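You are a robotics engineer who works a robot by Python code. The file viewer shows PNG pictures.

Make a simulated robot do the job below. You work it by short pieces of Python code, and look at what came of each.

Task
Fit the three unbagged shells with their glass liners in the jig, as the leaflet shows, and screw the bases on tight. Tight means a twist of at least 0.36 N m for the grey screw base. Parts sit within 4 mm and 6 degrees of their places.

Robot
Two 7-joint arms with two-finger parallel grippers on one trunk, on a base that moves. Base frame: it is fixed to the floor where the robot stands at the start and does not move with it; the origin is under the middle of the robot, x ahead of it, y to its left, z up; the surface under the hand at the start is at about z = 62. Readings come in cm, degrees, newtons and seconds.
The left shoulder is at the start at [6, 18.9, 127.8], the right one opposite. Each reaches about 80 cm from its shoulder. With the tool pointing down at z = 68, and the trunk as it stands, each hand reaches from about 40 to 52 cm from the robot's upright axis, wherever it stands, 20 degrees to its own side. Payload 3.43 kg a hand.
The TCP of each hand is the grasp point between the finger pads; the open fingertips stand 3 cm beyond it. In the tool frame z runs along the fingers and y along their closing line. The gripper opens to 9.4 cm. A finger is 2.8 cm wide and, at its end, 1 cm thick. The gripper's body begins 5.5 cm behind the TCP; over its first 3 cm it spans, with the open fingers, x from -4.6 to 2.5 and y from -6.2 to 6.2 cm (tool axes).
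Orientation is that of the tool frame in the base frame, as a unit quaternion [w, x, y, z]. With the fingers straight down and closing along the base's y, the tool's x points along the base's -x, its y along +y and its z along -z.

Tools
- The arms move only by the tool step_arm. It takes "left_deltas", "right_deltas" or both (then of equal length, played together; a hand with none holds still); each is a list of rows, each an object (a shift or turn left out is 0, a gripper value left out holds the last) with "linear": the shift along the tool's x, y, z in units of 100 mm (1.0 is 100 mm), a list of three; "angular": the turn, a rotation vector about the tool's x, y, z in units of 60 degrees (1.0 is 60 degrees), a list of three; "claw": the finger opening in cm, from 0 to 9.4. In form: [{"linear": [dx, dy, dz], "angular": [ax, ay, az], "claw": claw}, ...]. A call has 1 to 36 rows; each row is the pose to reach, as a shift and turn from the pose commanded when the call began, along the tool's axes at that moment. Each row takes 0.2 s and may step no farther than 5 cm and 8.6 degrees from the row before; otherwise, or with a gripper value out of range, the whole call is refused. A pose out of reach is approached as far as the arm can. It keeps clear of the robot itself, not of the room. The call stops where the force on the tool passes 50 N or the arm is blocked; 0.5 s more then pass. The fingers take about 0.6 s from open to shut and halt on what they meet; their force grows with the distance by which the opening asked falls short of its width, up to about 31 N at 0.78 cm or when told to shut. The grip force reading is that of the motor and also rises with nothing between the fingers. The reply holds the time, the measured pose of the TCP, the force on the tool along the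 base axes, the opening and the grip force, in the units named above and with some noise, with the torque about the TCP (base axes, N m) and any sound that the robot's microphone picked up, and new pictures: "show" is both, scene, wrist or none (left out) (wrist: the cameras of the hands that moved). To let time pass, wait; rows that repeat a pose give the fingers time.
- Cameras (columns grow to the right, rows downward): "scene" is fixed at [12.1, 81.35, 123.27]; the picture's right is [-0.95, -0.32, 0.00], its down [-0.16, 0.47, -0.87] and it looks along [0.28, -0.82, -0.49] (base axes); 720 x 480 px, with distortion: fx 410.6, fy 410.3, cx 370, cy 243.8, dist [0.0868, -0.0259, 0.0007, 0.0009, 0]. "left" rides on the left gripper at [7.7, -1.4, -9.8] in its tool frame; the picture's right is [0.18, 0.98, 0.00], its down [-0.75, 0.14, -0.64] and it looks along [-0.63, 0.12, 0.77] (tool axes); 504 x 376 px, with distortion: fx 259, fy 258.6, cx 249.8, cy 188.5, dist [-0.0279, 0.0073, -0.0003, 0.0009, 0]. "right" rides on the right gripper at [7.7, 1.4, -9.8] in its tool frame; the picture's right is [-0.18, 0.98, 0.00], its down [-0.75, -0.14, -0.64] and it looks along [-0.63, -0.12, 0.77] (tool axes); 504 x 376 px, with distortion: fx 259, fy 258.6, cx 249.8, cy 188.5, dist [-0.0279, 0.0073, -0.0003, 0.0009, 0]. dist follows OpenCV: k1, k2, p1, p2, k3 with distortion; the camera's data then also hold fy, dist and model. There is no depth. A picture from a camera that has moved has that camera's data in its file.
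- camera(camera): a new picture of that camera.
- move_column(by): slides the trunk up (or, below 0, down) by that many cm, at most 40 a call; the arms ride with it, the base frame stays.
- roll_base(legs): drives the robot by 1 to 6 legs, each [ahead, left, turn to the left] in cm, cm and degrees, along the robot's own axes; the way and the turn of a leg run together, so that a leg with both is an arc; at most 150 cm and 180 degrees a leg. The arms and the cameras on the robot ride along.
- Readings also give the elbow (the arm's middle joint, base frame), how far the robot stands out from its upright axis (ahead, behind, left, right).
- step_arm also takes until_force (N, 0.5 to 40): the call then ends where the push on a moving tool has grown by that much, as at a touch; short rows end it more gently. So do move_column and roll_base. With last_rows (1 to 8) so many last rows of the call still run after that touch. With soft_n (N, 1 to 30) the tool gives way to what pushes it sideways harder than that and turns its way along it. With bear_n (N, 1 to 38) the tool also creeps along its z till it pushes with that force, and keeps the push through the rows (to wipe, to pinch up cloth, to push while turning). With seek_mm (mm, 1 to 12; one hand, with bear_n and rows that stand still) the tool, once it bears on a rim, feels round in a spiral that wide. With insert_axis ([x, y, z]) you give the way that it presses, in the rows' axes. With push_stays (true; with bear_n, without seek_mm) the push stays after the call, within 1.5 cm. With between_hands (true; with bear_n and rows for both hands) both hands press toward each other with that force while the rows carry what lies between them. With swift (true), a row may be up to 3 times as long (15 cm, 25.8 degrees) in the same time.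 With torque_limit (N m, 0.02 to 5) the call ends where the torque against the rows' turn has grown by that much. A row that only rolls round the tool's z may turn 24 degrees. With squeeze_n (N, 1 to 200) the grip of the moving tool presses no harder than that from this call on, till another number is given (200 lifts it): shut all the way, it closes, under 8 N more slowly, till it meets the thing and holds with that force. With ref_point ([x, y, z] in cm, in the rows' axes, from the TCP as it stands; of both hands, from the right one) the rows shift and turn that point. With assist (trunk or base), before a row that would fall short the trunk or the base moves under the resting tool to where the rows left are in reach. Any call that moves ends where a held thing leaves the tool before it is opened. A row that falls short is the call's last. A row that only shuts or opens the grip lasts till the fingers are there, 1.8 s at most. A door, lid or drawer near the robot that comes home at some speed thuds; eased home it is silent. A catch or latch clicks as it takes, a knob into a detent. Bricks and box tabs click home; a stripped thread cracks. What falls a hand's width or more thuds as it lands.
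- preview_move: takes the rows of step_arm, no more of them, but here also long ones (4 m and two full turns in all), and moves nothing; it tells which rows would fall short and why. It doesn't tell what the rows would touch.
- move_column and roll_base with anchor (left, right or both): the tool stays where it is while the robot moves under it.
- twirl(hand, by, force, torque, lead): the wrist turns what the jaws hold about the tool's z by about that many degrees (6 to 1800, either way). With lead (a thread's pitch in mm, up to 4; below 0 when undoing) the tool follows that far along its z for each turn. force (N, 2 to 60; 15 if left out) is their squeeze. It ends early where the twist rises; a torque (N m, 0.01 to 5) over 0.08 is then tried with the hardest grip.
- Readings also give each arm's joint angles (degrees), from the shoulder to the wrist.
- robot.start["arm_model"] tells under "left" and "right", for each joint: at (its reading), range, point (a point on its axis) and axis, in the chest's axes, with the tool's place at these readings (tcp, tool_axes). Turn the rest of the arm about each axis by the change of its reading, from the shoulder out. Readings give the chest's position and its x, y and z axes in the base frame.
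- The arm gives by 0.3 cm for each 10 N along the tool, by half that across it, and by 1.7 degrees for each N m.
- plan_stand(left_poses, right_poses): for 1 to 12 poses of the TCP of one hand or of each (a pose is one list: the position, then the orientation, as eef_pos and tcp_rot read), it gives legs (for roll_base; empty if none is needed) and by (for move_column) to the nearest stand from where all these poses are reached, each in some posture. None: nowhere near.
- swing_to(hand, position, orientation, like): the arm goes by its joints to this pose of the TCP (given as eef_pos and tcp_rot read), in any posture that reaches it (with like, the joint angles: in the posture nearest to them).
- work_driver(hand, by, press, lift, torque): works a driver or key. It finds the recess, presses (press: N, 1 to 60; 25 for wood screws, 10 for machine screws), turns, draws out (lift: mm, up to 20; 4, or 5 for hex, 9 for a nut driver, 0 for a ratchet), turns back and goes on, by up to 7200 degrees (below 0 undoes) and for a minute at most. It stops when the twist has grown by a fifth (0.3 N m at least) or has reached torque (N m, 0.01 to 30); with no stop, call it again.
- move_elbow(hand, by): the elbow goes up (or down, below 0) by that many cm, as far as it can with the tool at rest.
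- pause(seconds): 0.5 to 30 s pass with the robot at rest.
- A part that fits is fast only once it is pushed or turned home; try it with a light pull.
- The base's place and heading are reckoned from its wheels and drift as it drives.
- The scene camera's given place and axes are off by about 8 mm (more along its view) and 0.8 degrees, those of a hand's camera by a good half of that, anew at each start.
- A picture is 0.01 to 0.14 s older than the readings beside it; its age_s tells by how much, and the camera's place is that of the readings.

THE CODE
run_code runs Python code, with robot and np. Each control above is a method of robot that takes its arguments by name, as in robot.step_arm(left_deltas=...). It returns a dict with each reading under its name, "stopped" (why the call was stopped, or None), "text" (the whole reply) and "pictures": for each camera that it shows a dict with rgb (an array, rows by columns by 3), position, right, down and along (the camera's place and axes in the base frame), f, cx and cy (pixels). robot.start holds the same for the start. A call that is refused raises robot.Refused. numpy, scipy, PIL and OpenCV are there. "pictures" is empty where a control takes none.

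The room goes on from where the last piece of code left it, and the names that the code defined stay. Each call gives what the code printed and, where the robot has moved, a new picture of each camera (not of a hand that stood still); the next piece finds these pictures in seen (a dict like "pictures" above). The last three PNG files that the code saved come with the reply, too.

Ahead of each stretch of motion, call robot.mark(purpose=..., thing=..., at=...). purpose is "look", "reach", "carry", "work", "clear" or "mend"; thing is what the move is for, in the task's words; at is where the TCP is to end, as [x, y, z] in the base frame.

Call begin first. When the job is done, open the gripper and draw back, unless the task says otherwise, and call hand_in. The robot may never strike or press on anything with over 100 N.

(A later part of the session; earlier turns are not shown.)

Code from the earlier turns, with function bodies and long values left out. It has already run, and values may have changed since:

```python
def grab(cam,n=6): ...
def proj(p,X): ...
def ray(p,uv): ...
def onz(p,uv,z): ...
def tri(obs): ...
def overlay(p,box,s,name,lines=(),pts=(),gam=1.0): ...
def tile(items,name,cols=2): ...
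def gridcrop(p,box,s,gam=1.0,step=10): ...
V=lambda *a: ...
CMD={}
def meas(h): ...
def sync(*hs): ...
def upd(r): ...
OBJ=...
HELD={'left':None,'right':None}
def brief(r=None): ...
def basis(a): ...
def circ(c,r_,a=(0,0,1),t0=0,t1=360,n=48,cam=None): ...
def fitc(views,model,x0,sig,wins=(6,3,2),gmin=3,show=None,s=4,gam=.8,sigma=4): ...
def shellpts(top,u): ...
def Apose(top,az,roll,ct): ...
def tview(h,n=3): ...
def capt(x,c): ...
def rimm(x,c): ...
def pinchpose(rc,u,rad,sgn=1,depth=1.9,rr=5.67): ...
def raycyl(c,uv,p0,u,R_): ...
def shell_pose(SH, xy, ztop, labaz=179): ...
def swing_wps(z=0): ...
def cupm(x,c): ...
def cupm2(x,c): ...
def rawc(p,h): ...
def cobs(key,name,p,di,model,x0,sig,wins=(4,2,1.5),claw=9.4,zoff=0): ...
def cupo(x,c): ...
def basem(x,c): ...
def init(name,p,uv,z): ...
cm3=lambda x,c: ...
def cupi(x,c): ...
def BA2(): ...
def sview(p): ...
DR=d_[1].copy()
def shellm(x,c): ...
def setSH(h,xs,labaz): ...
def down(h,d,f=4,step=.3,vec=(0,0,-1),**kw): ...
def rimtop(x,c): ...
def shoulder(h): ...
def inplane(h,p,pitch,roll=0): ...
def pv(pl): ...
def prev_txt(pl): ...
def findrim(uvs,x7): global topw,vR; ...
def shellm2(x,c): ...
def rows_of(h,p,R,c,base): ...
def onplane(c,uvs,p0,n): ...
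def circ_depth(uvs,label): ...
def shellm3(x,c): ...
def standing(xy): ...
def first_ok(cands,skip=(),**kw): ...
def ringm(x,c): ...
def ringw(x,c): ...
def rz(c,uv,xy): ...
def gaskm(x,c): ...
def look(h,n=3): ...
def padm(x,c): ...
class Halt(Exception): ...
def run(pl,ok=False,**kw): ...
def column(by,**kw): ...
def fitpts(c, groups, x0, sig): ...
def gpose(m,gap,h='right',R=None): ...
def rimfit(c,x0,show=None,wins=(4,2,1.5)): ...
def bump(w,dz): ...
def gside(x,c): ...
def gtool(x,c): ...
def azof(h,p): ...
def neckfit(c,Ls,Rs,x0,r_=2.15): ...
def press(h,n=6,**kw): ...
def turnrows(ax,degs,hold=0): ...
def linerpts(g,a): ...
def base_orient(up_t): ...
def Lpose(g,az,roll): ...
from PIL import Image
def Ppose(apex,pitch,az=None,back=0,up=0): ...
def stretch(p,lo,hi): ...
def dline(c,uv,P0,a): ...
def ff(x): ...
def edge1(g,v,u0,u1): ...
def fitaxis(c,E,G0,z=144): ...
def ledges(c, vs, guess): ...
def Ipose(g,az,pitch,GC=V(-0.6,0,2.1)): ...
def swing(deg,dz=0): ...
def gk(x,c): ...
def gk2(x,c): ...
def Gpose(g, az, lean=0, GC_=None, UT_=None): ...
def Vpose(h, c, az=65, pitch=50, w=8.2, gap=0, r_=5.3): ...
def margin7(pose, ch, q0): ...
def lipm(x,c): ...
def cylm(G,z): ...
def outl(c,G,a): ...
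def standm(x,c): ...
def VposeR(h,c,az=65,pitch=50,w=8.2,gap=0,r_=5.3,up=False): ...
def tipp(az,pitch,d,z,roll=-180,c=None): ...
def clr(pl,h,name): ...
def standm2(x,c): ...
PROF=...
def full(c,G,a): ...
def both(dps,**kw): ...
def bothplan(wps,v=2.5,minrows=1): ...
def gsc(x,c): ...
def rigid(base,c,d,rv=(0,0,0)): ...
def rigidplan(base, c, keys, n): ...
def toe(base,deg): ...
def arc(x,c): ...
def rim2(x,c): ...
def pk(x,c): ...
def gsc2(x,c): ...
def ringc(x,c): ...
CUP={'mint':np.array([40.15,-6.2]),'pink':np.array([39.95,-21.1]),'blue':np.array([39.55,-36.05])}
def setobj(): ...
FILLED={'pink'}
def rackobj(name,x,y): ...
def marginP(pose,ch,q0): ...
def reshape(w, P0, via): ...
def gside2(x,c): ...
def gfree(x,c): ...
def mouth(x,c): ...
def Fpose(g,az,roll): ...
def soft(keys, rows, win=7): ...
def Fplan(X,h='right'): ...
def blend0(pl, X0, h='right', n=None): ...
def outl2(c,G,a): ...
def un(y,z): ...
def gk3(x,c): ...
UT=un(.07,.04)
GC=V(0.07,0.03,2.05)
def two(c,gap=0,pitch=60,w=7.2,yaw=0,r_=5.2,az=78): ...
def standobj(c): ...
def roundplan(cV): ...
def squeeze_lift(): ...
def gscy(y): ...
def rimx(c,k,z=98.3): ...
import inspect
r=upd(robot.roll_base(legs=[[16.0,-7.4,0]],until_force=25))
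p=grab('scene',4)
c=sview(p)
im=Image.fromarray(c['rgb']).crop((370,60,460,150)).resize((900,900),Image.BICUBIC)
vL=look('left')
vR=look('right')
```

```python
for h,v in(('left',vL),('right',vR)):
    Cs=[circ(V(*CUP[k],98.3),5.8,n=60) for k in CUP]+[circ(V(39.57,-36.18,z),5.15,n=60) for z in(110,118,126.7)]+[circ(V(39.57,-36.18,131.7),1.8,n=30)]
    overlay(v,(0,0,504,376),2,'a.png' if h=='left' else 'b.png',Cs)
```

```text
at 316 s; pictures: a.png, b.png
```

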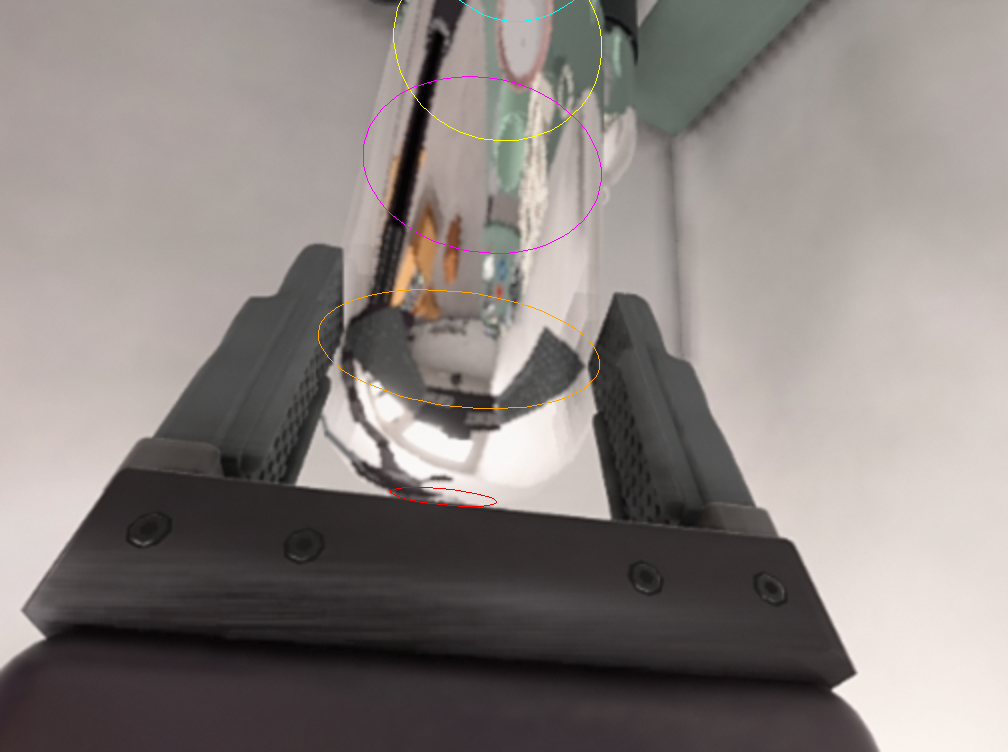

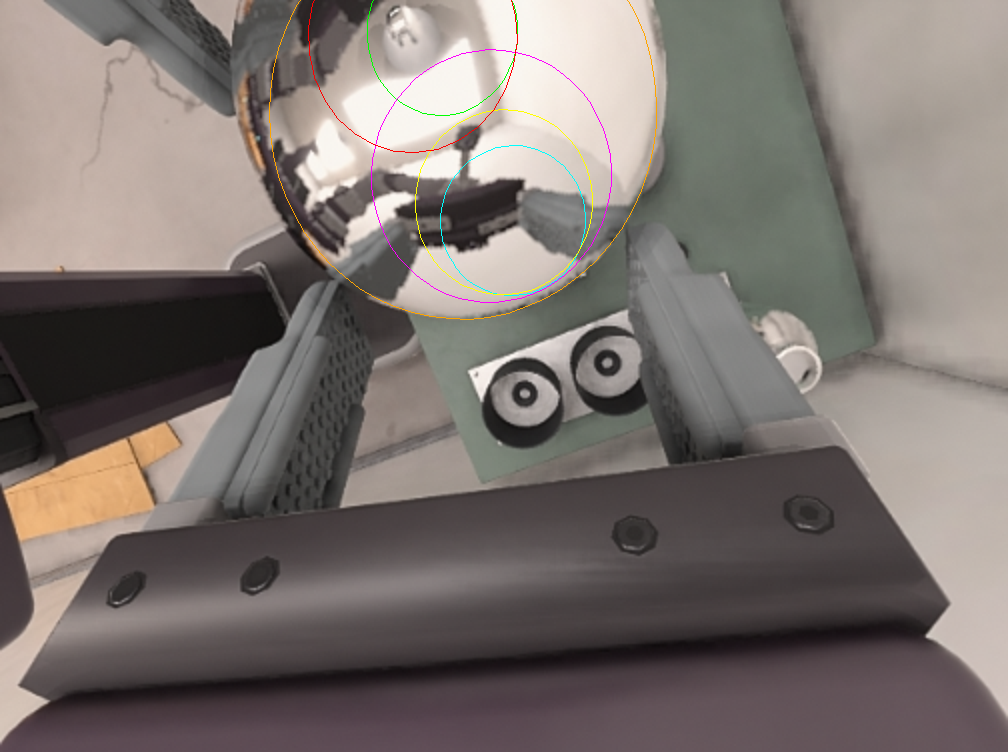

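```python
print(PROF)
xm_=fitc([vR],lambda x,c:[circ(V(x[0],x[1],94.55),x[2],n=40)],np.array([57.4,-57.1,2.3]),np.array([1.,1.,.2]),wins=(4,2,1.5),show='a.png')
print([ (k,globals()[k]) for k in('mouth','mid0','m0','m1') if np.size(globals()[k])<10 ])
```

```text
[(1.65, 2.1), (3.0, 3.35), (4.65, 4.4), (6.4, 4.98), (8.2, 5.15), (25.6, 5.15), (27.45, 4.92), (28.92, 4.21), (30.02, 3.06), (30.55, 1.77)]
numpy/_core/fromnumeric.py:3860: RuntimeWarning: Mean of empty slice.
  return _methods._mean(a, axis=axis, dtype=dtype,
numpy/_core/_methods.py:144: RuntimeWarning: invalid value encountered in scalar divide
  ret = ret.dtype.type(ret / rcount)
fit [ 57.4 -57.1   2.3] n 0 med nan px
[('mouth', <function mouth at 0x7f2b838e1760>), ('mid0', array([ 20.71, -29.19, 130.55])), ('m0', array([ 30.44, -56.85,  94.84])), ('m1', array([ 44.17, -56.95,  94.69]))]
at 316 s; pictures: a.png
```

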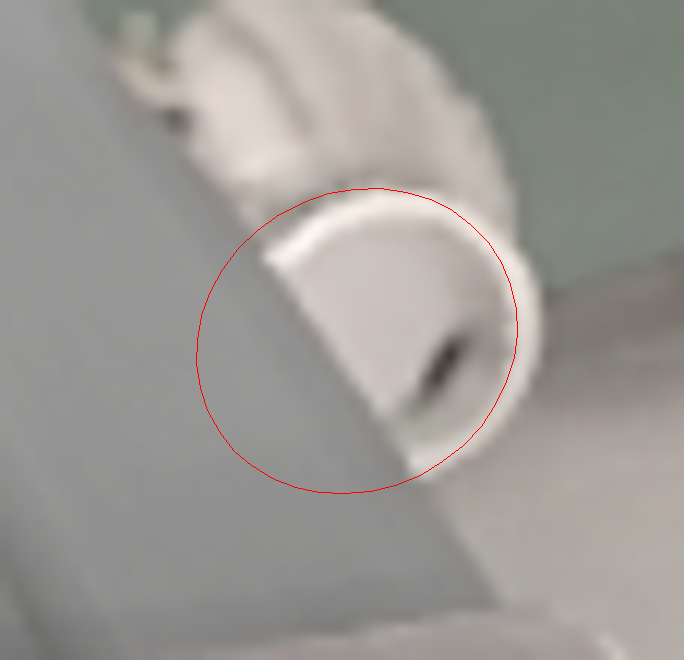

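```python
column(-8.0)
vL=look('left'); vR=look('right')
ax_=(meas('left')[0]+meas('right')[0])/2+V(1.355,0,0); print(ax_)
Cs=[circ(V(*CUP['blue'],98.3),5.8,n=60),circ(V(*CUP['blue'],98.3),5.47,n=60)]+[circ(V(ax_[0],ax_[1],z),5.15,n=60) for z in(102,110,118.7)]
overlay(vL,(130,0,400,200),3.5,'a.png',Cs)
```

```text
t 317.8 stopped None
  left [ 38.25 -30.19 121.69] dcmd [0. 0. 0.] 0.0deg F [-1.5, 23.1, -2.5] T [0.5, 0.02, 0.32] w 7.43 8.9 q [-18, 27, -5, 104, 35, 44, -82]
  right [ 38.25 -42.09 121.46] dcmd [0. 0. 0.] 0.0deg F [1.2, -22.9, -2.1] T [-0.47, 0.07, -0.41] w 7.48 10.0 q [8, 25, -6, 108, -144, -55, -107]
  > stops so far: 1
[ 39.6  -36.14 121.57]
at 318 s; pictures: scene, right, left, a.png
```

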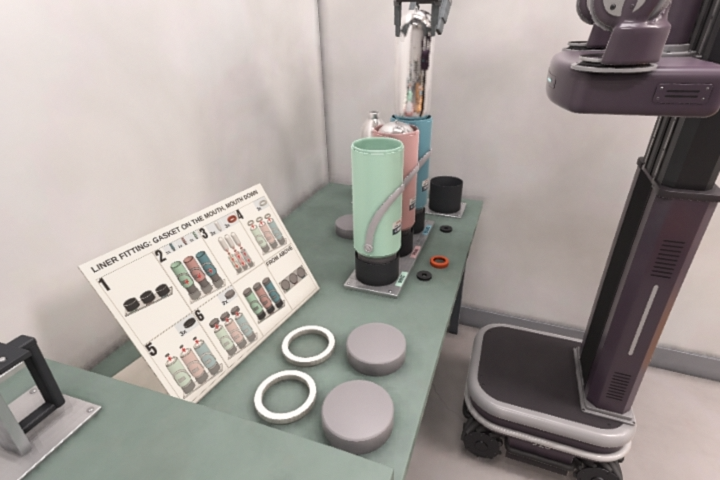

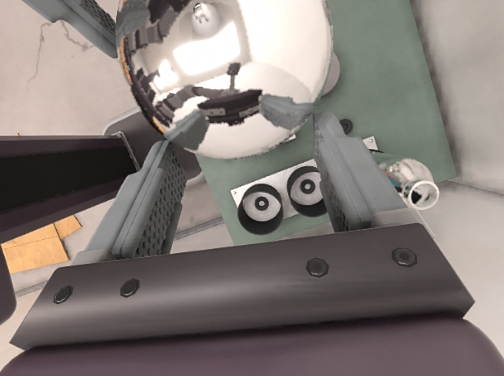

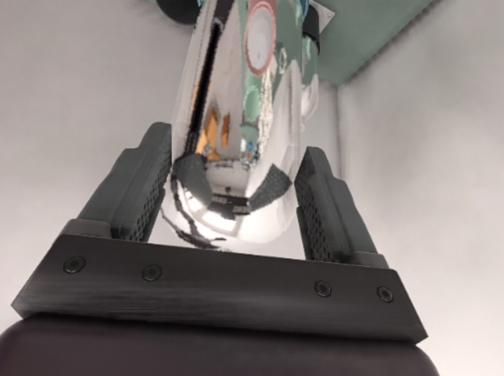

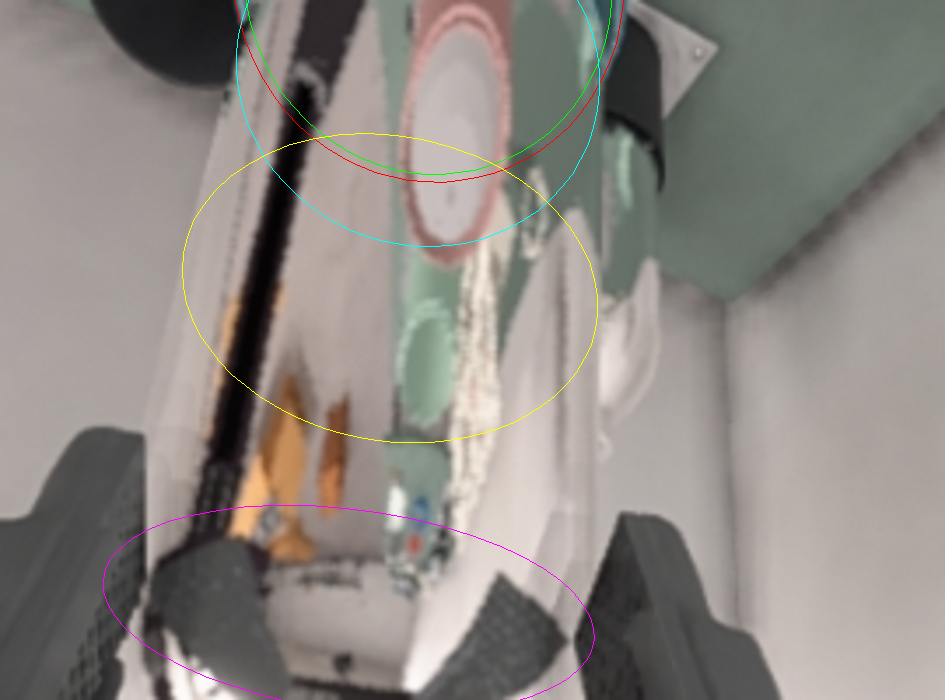

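```python
column(-12.0)
vL=look('left'); vR=look('right')
ax_=(meas('left')[0]+meas('right')[0])/2+V(1.355,0,0); print(ax_)
Cs=[circ(V(*CUP['blue'],98.3),5.8,n=60),circ(V(*CUP['blue'],98.3),5.47,n=60)]+[circ(V(ax_[0],ax_[1],z),5.15,n=60) for z in(98.3,)]
overlay(vL,(100,0,400,260),3.5,'a.png',Cs)
```

```text
t 319.7 stopped None
  left [ 38.13 -30.26 109.59] dcmd [0. 0. 0.] 0.0deg F [-0.8, 24.1, -1.2] T [0.51, 0.05, 0.4] w 7.47 9.1 q [-18, 27, -6, 104, 35, 44, -82]
  right [ 38.18 -42.21 109.57] dcmd [0. 0. 0.] 0.0deg F [0.5, -23.5, -3.3] T [-0.51, -0.06, -0.4] w 7.47 9.4 q [8, 25, -6, 108, -144, -55, -107]
  > stops so far: 1
[ 39.51 -36.23 109.58]
at 320 s; pictures: scene, right, left, a.png
```

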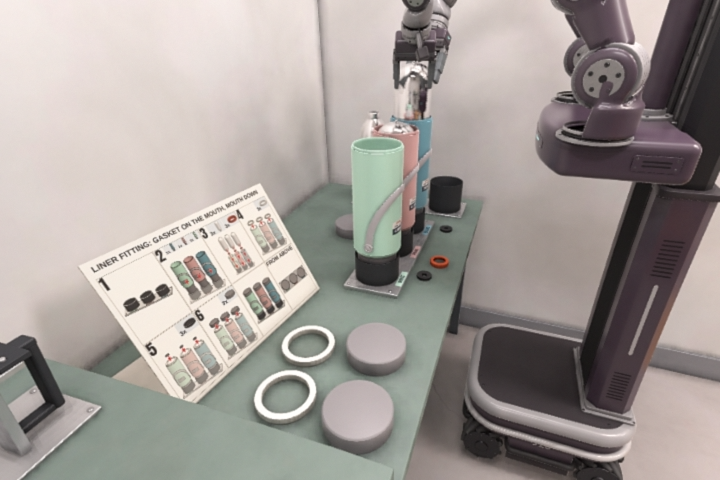

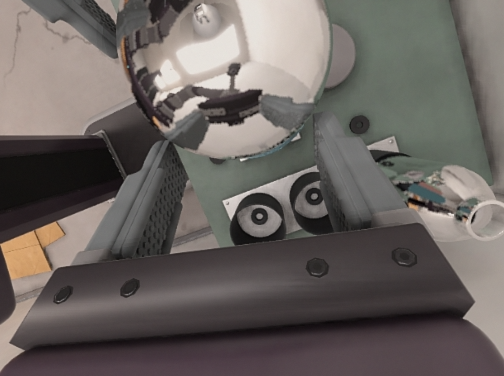

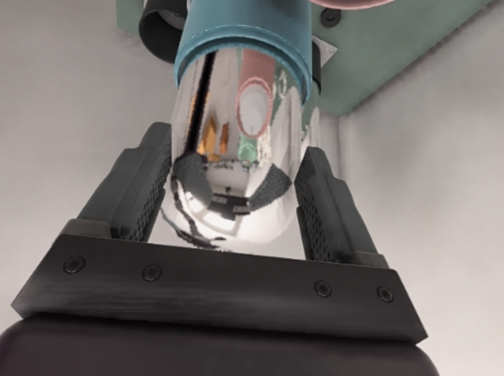

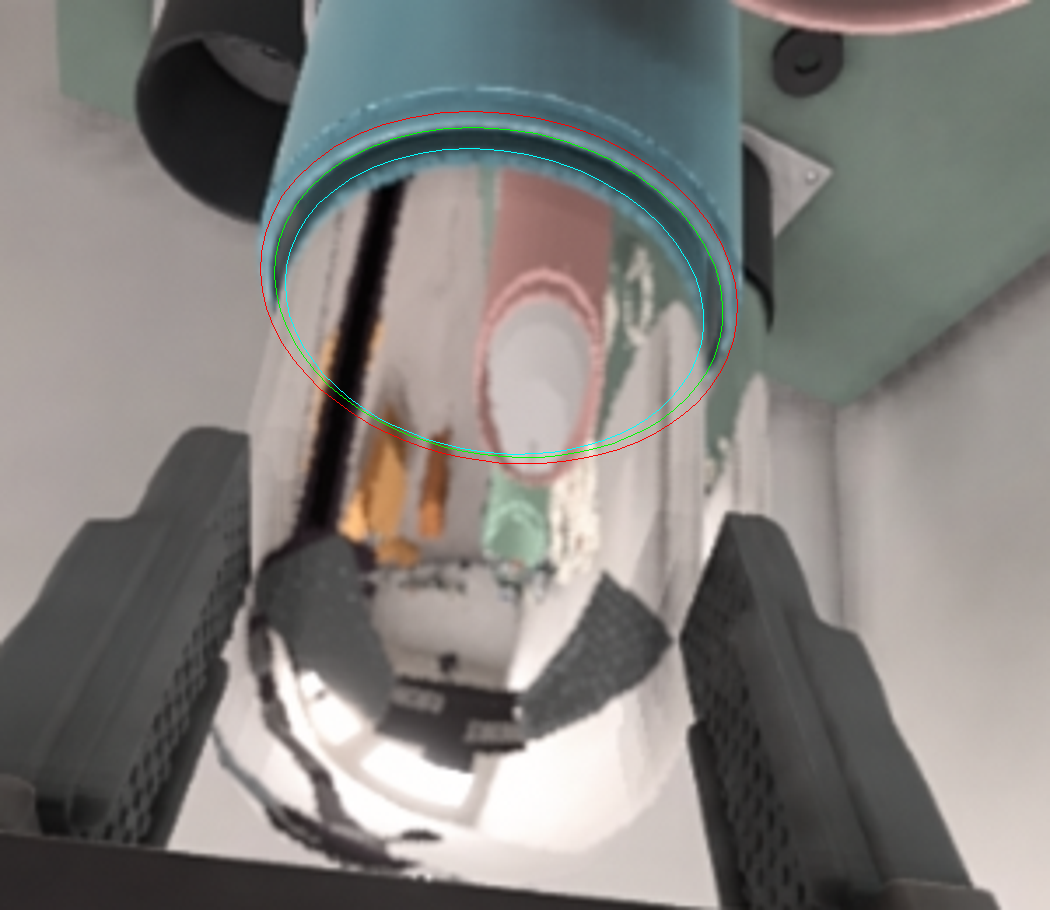

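```python
column(-8.5)
vL=look('left'); vR=look('right')
for h in('left','right'):
    p,R=meas(h); s=-1 if h=='left' else 1
    print(h,[ (p+R@V(s*1.4,y,2.97)).round(2) for y in(-3.7,3.7)])
Cs=[circ(V(*CUP['blue'],98.3),5.8,n=60),circ(V(*CUP['blue'],98.3),5.47,n=60)]
overlay(vL,(80,60,420,290),3,'a.png',Cs)
```

```text
t 321.3 stopped None
  left [ 38.26 -30.21 101.17] dcmd [0. 0. 0.] 0.0deg F [-0.9, 23.9, -1.7] T [0.53, 0.0, 0.36] w 7.47 9.4 q [-18, 28, -7, 105, 35, 44, -82]
  right [ 38.15 -42.13 100.9 ] dcmd [0. 0. 0.] 0.0deg F [0.6, -23.6, -2.6] T [-0.53, 0.08, -0.45] w 7.47 10.2 q [8, 25, -5, 107, -145, -56, -106]
  > stops so far: 1
left [array([ 35.29, -33.65,  99.22]), array([ 42.48, -31.92,  99.24])]
right [array([ 35.18, -38.69,  98.94]), array([ 42.38, -40.41,  98.99])]
at 321 s; pictures: scene, right, left, a.png
```

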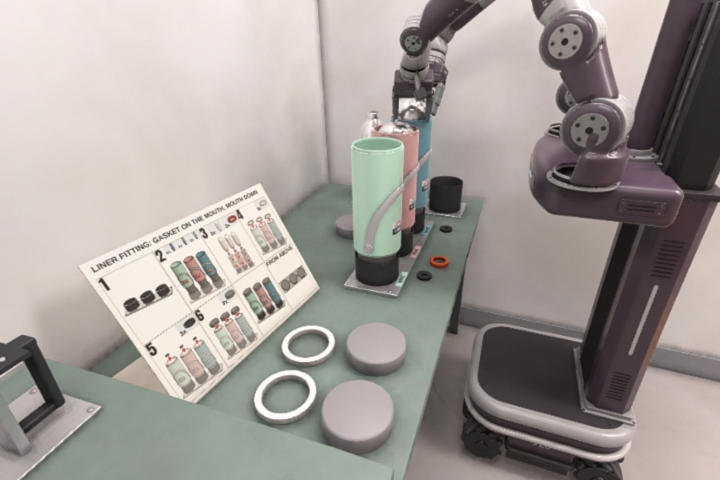

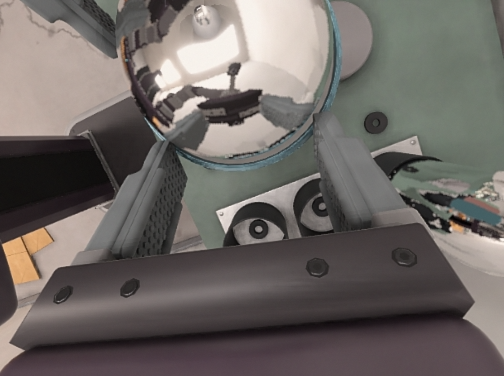

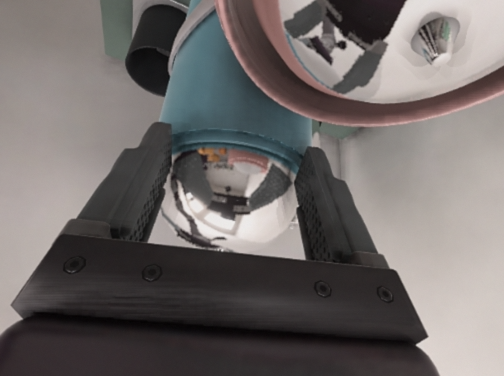

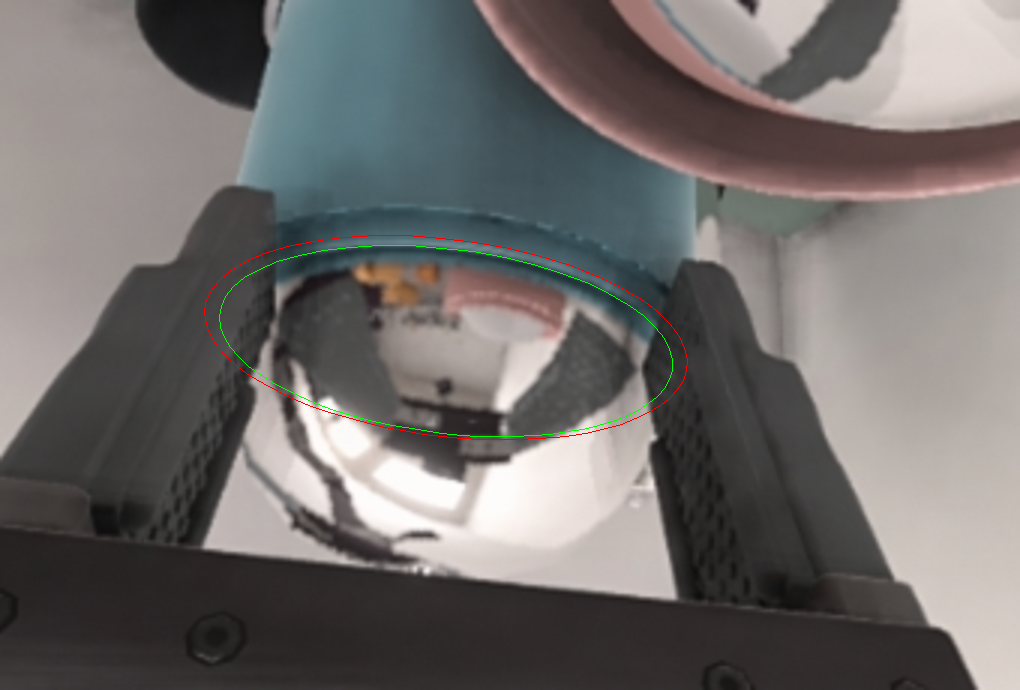

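```python
robot.mark(purpose='clear',thing='second glass liner in the blue shell',at=[38.15,-43.6,105.9])
steps=[(.12,0),(.24,0),(.34,0),(.44,0),(.6,0),(.85,.1),(1.15,.7),(1.4,2.0),(1.5,3.6),(1.5,4.7),(1.5,5.0)]
pl={h:(np.array([CMD[h][0]+V(0,s*d,z) for d,z in steps]),np.array([CMD[h][1]]*len(steps)),np.full(len(steps),7.2)) for h,s in(('left',1),('right',-1))}
r=run(pl,ok=True); print(r['text'][-300:])
```

```text
t 323.2 stopped stopped in row 8 (left hand): the held thing left the tool; the commanded pose is now the measured one
  left [ 38.29 -29.98 101.12] dcmd [ 0.03 -1.27 -5.05] 1.4deg F [-0.6, 0.1, 0.7] T [-0.06, -0.01, 0.01] w 7.17 0.0 q [-17, 28, -7, 105, 37, 45, -84]
  right [ 38.37 -42.36 100.89] dcmd [ 0.22  1.27 -5.01] 1.5deg F [1.2, -0.9, -0.4] T [0.0, -0.02, -0.03] w 7.19 0.1 q [9, 25, -5, 106, -144, -57, -108]
  > left joints allow a turn about the tool's z of: [80.0, -250.0]
  > right joints allow a turn about the tool's z of: [280.0, -60.0]
  > stops so far: 1
  > stopped in row 8 (left hand): the held thing left the tool; the commanded pose is now the measured one
9.08, -26.89, -0.8]
stands out: [52.5, 24.9, 27.0, 30.9]
chest position: [-8.56, -26.97, 104.36]
chest axes: [[1.0, -0.0098, -0.0022], [0.0098, 1.0, 0.0006], [0.0021, -0.0006, 1.0]]
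stops so far: 1
stopped in row 8 (left hand): the held thing left the tool; the commanded pose is now the measured one
at 324 s; pictures: scene, right
```

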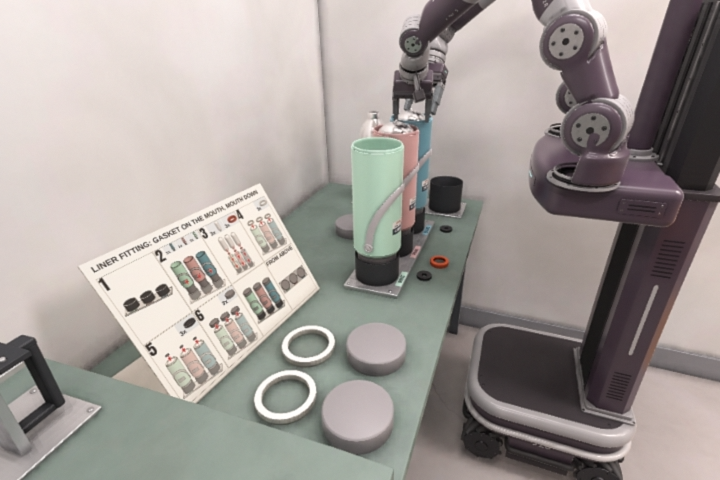

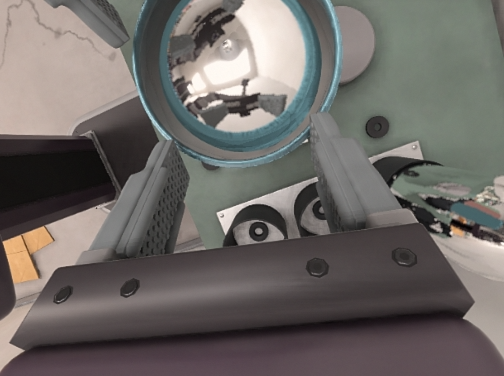

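```python
sync(); FILLED.add('blue'); setobj()
p=grab('scene',4); c=sview(p)
Image.fromarray(c['rgb']).crop((360,85,450,160)).resize((1080,900),Image.BICUBIC).save('b.png')
vL=look('left'); vR=look('right')
xb=rimx(vR,'blue')
Cs=[circ(V(*xb,98.3),5.8,n=60),circ(V(*xb,98.3),5.47,n=60),circ(V(*xb,100.0),.45,n=20),circ(V(*xb,100.8),.1,n=20),circ(V(*xb,99.47),3.06,n=40),circ(V(*xb,98.37),4.21,n=40)]
a=overlay(vR,(110,0,370,190),3,None,Cs); b=overlay(vL,(120,60,380,250),3,None,Cs); tile([a,b],'a.png',2)
```

```text
fit [ 39.79 -36.24] n 30 med 0.28 px
at 324 s; pictures: b.png, a.png
```

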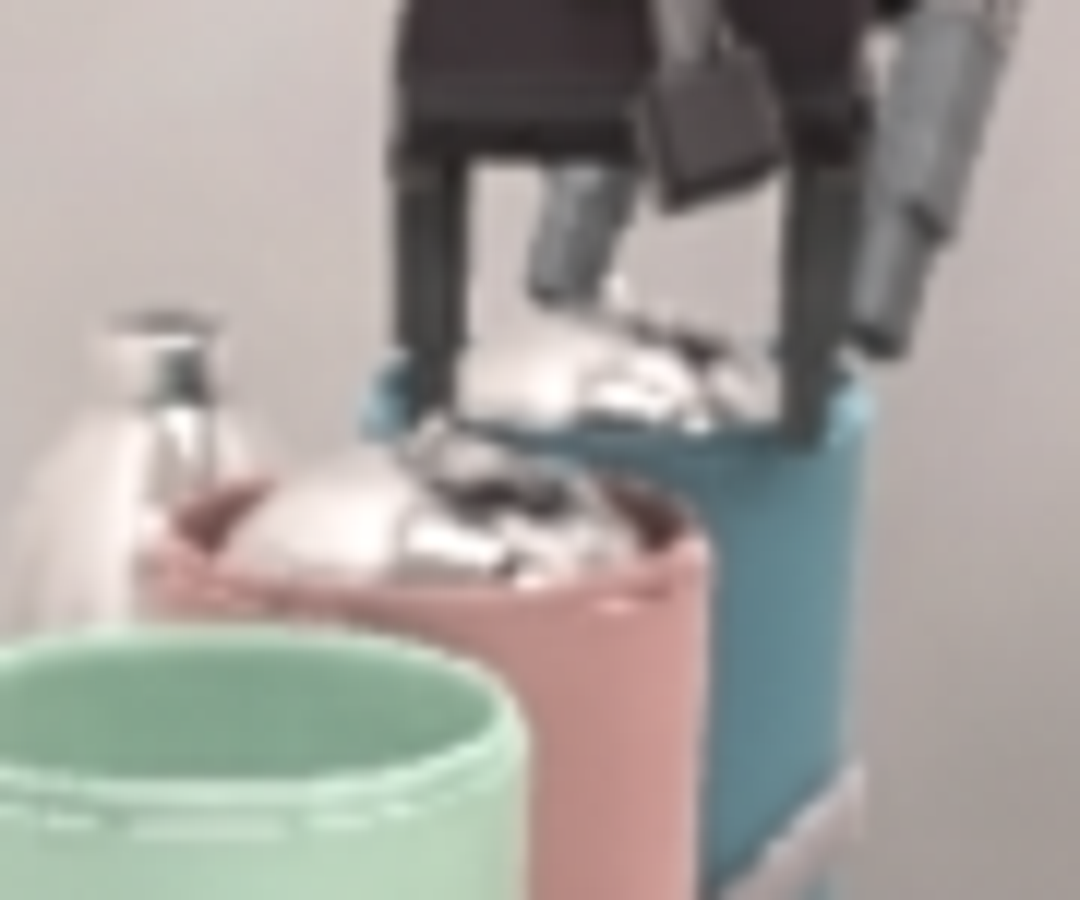

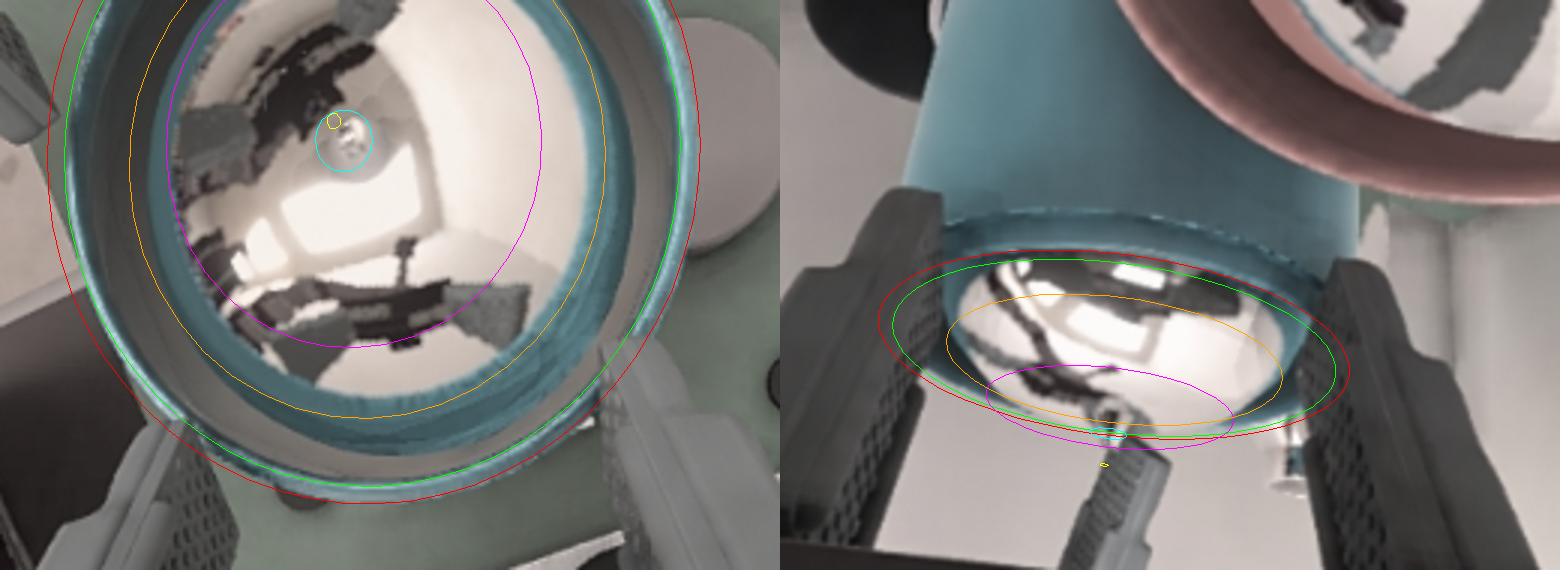

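```python
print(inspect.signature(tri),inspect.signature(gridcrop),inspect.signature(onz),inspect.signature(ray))
a=Image.fromarray(vR['rgb']).crop((205,25,245,65)).resize((600,600),Image.BICUBIC); b=Image.fromarray(vL['rgb']).crop((210,180,250,220)).resize((600,600),Image.BICUBIC)
tile([a,b],'a.png',2)
Image.fromarray(vL['rgb']).resize((1008,752),Image.BICUBIC).save('b.png')
```

```text
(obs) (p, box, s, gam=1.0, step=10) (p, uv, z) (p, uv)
at 324 s; pictures: a.png, b.png
```

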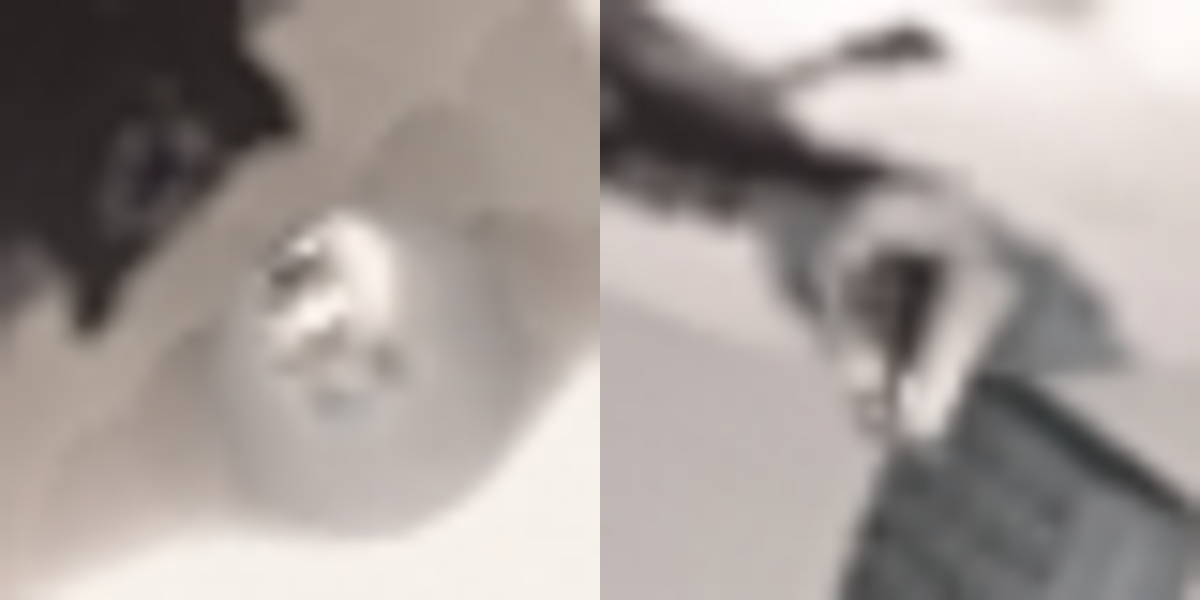

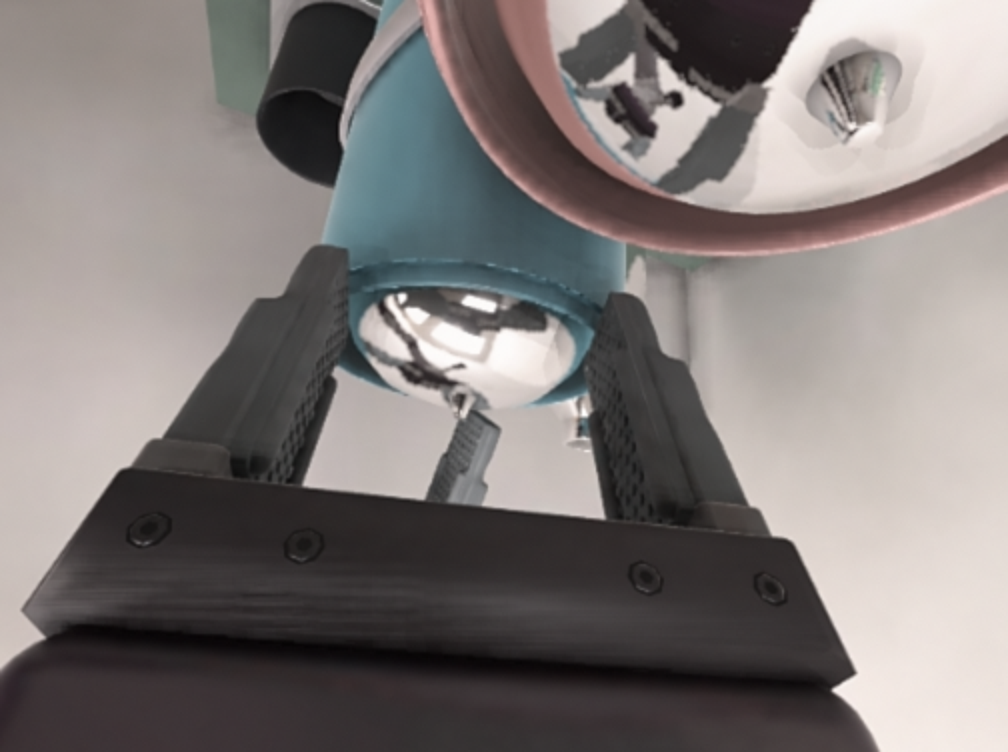

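```python
tp=tri([(vR,(205+325/15-.5,25+290/15-.5)),(vL,(210+300/15-.5,180+435/15-.5))]); print('blue pip tip',tp)
bp=tri([(vR,(205+370/15-.5,25+375/15-.5)),(vL,(210+320/15-.5,180+280/15-.5))]); print('blue pip base',bp)
# rim height from both hand cameras
vL2=dict(vL); 
x=fitc([vR],lambda x,c:[circ(V(x[0],x[1],x[2]),5.47,n=80),circ(V(x[0],x[1],x[2]),5.8,n=80)],np.array([39.7,-36.2,98.1]),np.array([1,1,1.]),wins=(3,2,1.5),show='a.png')
xp=fitc([vL],lambda x,c:[circ(V(x[0],x[1],x[2]),5.8,n=200)],np.array([39.95,-21.1,98.1]),np.array([1,1,.3]),wins=(12,6,3),show='b.png')
for z in(99.3,99.5,100,100.3,100.8): print(z,onz(vL,(864/2-.5,133/2-.5),z),onz(vL,(853/2-.5,92/2-.5),z))
p=grab('scene',4); c=sview(p)
print(proj(c,V(39.75,-36.2,100.3)),proj(c,V(40.0,-21.1,100.3)), (360+615/12-.5,85+280/12-.5),(360+440/12-.5,85+418/12-.5))
```

```text
blue pip tip (array([ 39.92, -36.3 , 100.31]), [array([-0.3,  0.2]), array([0.2, 0. ])])
blue pip base (array([ 39.92, -36.28,  99.5 ]), [array([-0.3,  0.3]), array([0.3, 0. ])])
fit [ 39.86 -36.26  98.09] n 79 med 0.19 px
fit [ 40.38 -21.61  97.81] n 82 med 0.35 px
99.3 [ 41.23 -21.93  99.3 ] [ 40.49 -21.55  99.3 ]
99.5 [ 41.03 -21.82  99.5 ] [ 40.31 -21.45  99.5 ]
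100 [ 40.52 -21.55 100.  ] [ 39.86 -21.21 100.  ]
100.3 [ 40.22 -21.38 100.3 ] [ 39.59 -21.07 100.3 ]
100.8 [ 39.71 -21.11 100.8 ] [ 39.14 -20.82 100.8 ]
[[410.36 108.73]] [[395.04 120.14]] (410.75, 107.83333333333333) (396.1666666666667, 119.33333333333334)
at 324 s; pictures: a.png, b.png
```

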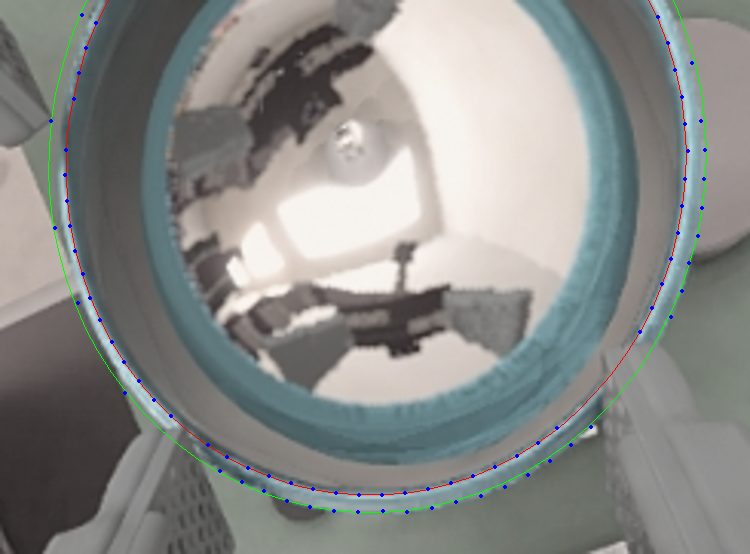

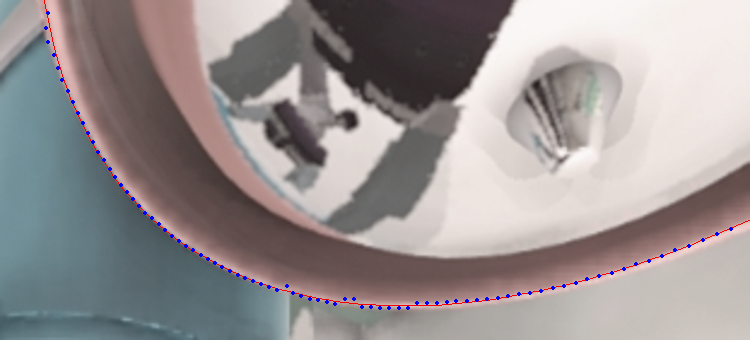

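```python
CUP['blue']=np.array([39.86,-36.26]); CUP['pink']=np.array([40.25,-21.4]); CUP['mint']=np.array([40.45,-6.5]); setobj()
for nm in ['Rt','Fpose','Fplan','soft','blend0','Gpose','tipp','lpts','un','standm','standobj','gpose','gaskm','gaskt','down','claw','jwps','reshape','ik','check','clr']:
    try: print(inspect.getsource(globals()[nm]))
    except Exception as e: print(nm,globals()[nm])
print({k:v for k,v in OBJ.items()}); print(HELD.keys(), GC,UT)
```

```text
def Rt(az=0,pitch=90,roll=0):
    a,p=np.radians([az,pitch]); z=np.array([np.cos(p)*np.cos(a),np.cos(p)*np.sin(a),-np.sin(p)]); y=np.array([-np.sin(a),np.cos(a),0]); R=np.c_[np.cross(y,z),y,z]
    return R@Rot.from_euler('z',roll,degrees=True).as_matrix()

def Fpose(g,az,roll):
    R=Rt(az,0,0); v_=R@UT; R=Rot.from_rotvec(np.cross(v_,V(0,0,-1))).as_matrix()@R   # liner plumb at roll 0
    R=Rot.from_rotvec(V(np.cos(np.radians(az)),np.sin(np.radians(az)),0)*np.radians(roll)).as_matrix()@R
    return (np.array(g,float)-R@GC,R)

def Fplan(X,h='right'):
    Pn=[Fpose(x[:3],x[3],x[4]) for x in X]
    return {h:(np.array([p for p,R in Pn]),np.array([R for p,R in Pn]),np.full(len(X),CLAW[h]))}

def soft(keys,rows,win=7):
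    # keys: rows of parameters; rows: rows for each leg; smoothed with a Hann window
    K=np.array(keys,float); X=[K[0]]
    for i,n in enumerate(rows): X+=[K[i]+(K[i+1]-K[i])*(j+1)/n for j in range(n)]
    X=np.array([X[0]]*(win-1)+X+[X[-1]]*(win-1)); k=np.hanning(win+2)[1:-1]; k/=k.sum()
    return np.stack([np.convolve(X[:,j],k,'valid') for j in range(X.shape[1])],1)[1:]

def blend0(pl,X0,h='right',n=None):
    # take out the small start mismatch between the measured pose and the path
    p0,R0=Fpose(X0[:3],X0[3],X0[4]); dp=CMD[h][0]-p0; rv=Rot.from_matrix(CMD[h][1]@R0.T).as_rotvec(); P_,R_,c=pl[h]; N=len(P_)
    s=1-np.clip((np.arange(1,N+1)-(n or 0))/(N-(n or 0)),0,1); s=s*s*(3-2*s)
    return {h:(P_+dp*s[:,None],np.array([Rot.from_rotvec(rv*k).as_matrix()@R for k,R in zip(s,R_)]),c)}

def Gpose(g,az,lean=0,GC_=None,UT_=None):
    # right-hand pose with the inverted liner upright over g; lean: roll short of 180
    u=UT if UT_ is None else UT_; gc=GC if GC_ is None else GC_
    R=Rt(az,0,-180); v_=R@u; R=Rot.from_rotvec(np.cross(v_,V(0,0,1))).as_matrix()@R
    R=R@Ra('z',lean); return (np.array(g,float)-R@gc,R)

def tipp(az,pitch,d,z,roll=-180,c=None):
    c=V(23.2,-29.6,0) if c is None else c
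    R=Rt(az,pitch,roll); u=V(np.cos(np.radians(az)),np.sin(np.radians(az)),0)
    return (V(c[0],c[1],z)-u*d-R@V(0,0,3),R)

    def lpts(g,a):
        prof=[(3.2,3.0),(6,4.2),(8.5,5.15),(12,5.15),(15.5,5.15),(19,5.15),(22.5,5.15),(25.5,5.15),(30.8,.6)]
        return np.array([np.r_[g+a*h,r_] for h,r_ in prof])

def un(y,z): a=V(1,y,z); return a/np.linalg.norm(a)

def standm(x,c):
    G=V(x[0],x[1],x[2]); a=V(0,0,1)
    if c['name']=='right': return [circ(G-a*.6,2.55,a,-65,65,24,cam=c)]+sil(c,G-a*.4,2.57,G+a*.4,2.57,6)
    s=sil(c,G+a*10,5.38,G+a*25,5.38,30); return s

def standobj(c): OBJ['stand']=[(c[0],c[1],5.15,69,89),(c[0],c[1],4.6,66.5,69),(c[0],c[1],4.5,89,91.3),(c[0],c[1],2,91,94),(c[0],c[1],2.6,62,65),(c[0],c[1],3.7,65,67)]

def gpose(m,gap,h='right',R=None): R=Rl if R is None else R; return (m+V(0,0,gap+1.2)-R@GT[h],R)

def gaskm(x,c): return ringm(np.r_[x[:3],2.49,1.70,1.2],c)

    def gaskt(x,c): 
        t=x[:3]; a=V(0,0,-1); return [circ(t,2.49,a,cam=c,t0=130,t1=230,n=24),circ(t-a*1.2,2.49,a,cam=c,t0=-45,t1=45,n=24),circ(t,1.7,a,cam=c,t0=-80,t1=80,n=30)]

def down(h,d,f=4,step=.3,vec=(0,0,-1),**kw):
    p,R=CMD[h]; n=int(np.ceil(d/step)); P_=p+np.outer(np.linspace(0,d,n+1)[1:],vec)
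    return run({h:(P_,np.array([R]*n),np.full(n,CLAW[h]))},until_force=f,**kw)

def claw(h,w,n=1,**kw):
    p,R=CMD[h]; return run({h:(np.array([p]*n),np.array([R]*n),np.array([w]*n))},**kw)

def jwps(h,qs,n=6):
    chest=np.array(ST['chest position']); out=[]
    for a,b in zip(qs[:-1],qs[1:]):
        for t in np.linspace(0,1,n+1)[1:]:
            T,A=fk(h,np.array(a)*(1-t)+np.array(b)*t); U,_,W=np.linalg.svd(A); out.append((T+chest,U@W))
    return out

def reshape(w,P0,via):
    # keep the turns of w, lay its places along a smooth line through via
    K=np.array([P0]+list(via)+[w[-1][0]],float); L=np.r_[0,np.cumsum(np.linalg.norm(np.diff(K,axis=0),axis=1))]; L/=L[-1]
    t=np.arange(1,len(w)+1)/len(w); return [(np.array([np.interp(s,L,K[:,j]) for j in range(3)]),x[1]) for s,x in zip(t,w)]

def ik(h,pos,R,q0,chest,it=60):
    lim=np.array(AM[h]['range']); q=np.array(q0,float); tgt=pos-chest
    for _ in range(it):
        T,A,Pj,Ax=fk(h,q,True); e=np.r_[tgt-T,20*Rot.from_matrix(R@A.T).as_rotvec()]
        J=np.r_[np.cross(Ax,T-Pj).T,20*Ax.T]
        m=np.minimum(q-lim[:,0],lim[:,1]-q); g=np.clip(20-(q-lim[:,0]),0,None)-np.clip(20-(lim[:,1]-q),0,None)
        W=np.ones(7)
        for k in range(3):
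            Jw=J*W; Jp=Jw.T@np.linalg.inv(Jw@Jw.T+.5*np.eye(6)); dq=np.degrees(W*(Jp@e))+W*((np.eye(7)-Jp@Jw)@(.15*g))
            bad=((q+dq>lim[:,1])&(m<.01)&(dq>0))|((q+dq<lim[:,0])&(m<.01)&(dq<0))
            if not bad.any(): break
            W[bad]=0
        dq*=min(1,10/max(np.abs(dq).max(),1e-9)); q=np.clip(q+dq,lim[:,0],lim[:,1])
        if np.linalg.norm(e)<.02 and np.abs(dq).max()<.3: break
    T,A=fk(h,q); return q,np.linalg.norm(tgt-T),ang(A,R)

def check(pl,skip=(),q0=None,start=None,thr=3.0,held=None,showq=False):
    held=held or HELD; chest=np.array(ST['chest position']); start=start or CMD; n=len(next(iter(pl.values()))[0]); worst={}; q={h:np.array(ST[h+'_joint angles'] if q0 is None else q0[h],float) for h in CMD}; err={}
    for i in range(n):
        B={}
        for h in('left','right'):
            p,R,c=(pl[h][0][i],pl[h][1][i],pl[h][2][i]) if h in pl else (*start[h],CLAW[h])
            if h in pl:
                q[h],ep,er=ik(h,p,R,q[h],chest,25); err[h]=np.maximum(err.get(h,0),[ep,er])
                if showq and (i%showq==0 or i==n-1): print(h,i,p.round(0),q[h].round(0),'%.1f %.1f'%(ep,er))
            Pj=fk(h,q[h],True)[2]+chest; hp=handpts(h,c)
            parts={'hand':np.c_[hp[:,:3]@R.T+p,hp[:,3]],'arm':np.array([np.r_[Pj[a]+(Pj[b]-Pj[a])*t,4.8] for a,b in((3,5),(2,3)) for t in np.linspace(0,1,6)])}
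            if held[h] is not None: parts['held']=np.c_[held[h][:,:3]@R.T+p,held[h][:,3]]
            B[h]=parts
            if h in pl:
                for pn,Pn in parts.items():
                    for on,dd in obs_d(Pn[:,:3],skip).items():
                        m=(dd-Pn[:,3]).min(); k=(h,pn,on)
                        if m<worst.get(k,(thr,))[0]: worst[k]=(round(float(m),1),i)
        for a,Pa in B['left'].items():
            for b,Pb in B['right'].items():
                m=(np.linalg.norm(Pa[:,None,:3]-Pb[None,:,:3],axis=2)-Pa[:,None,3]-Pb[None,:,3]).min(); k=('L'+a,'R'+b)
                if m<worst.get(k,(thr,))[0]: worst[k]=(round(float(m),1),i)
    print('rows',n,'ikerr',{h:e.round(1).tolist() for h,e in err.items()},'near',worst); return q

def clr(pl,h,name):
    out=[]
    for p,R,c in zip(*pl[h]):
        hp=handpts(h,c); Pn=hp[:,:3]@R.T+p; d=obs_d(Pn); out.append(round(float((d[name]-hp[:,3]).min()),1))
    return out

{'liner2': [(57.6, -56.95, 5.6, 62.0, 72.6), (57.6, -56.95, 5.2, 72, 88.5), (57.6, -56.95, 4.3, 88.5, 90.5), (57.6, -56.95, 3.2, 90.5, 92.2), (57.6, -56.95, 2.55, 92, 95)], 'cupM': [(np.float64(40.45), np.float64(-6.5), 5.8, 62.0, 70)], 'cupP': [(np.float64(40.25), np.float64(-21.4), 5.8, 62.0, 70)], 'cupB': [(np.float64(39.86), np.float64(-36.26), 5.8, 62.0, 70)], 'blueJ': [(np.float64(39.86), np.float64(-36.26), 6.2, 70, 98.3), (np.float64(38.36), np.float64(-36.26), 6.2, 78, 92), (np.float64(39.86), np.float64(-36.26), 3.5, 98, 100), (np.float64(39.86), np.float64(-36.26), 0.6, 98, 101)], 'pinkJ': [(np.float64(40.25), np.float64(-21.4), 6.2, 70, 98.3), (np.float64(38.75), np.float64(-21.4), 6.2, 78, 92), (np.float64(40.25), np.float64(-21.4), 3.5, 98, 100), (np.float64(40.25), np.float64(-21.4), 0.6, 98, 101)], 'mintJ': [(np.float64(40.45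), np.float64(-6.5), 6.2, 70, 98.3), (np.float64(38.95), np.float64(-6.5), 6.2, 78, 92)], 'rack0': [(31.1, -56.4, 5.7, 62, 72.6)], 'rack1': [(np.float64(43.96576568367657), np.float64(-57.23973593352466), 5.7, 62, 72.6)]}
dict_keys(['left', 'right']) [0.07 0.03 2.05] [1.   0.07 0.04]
at 324 s; pictures: none, as the robot has not moved
```

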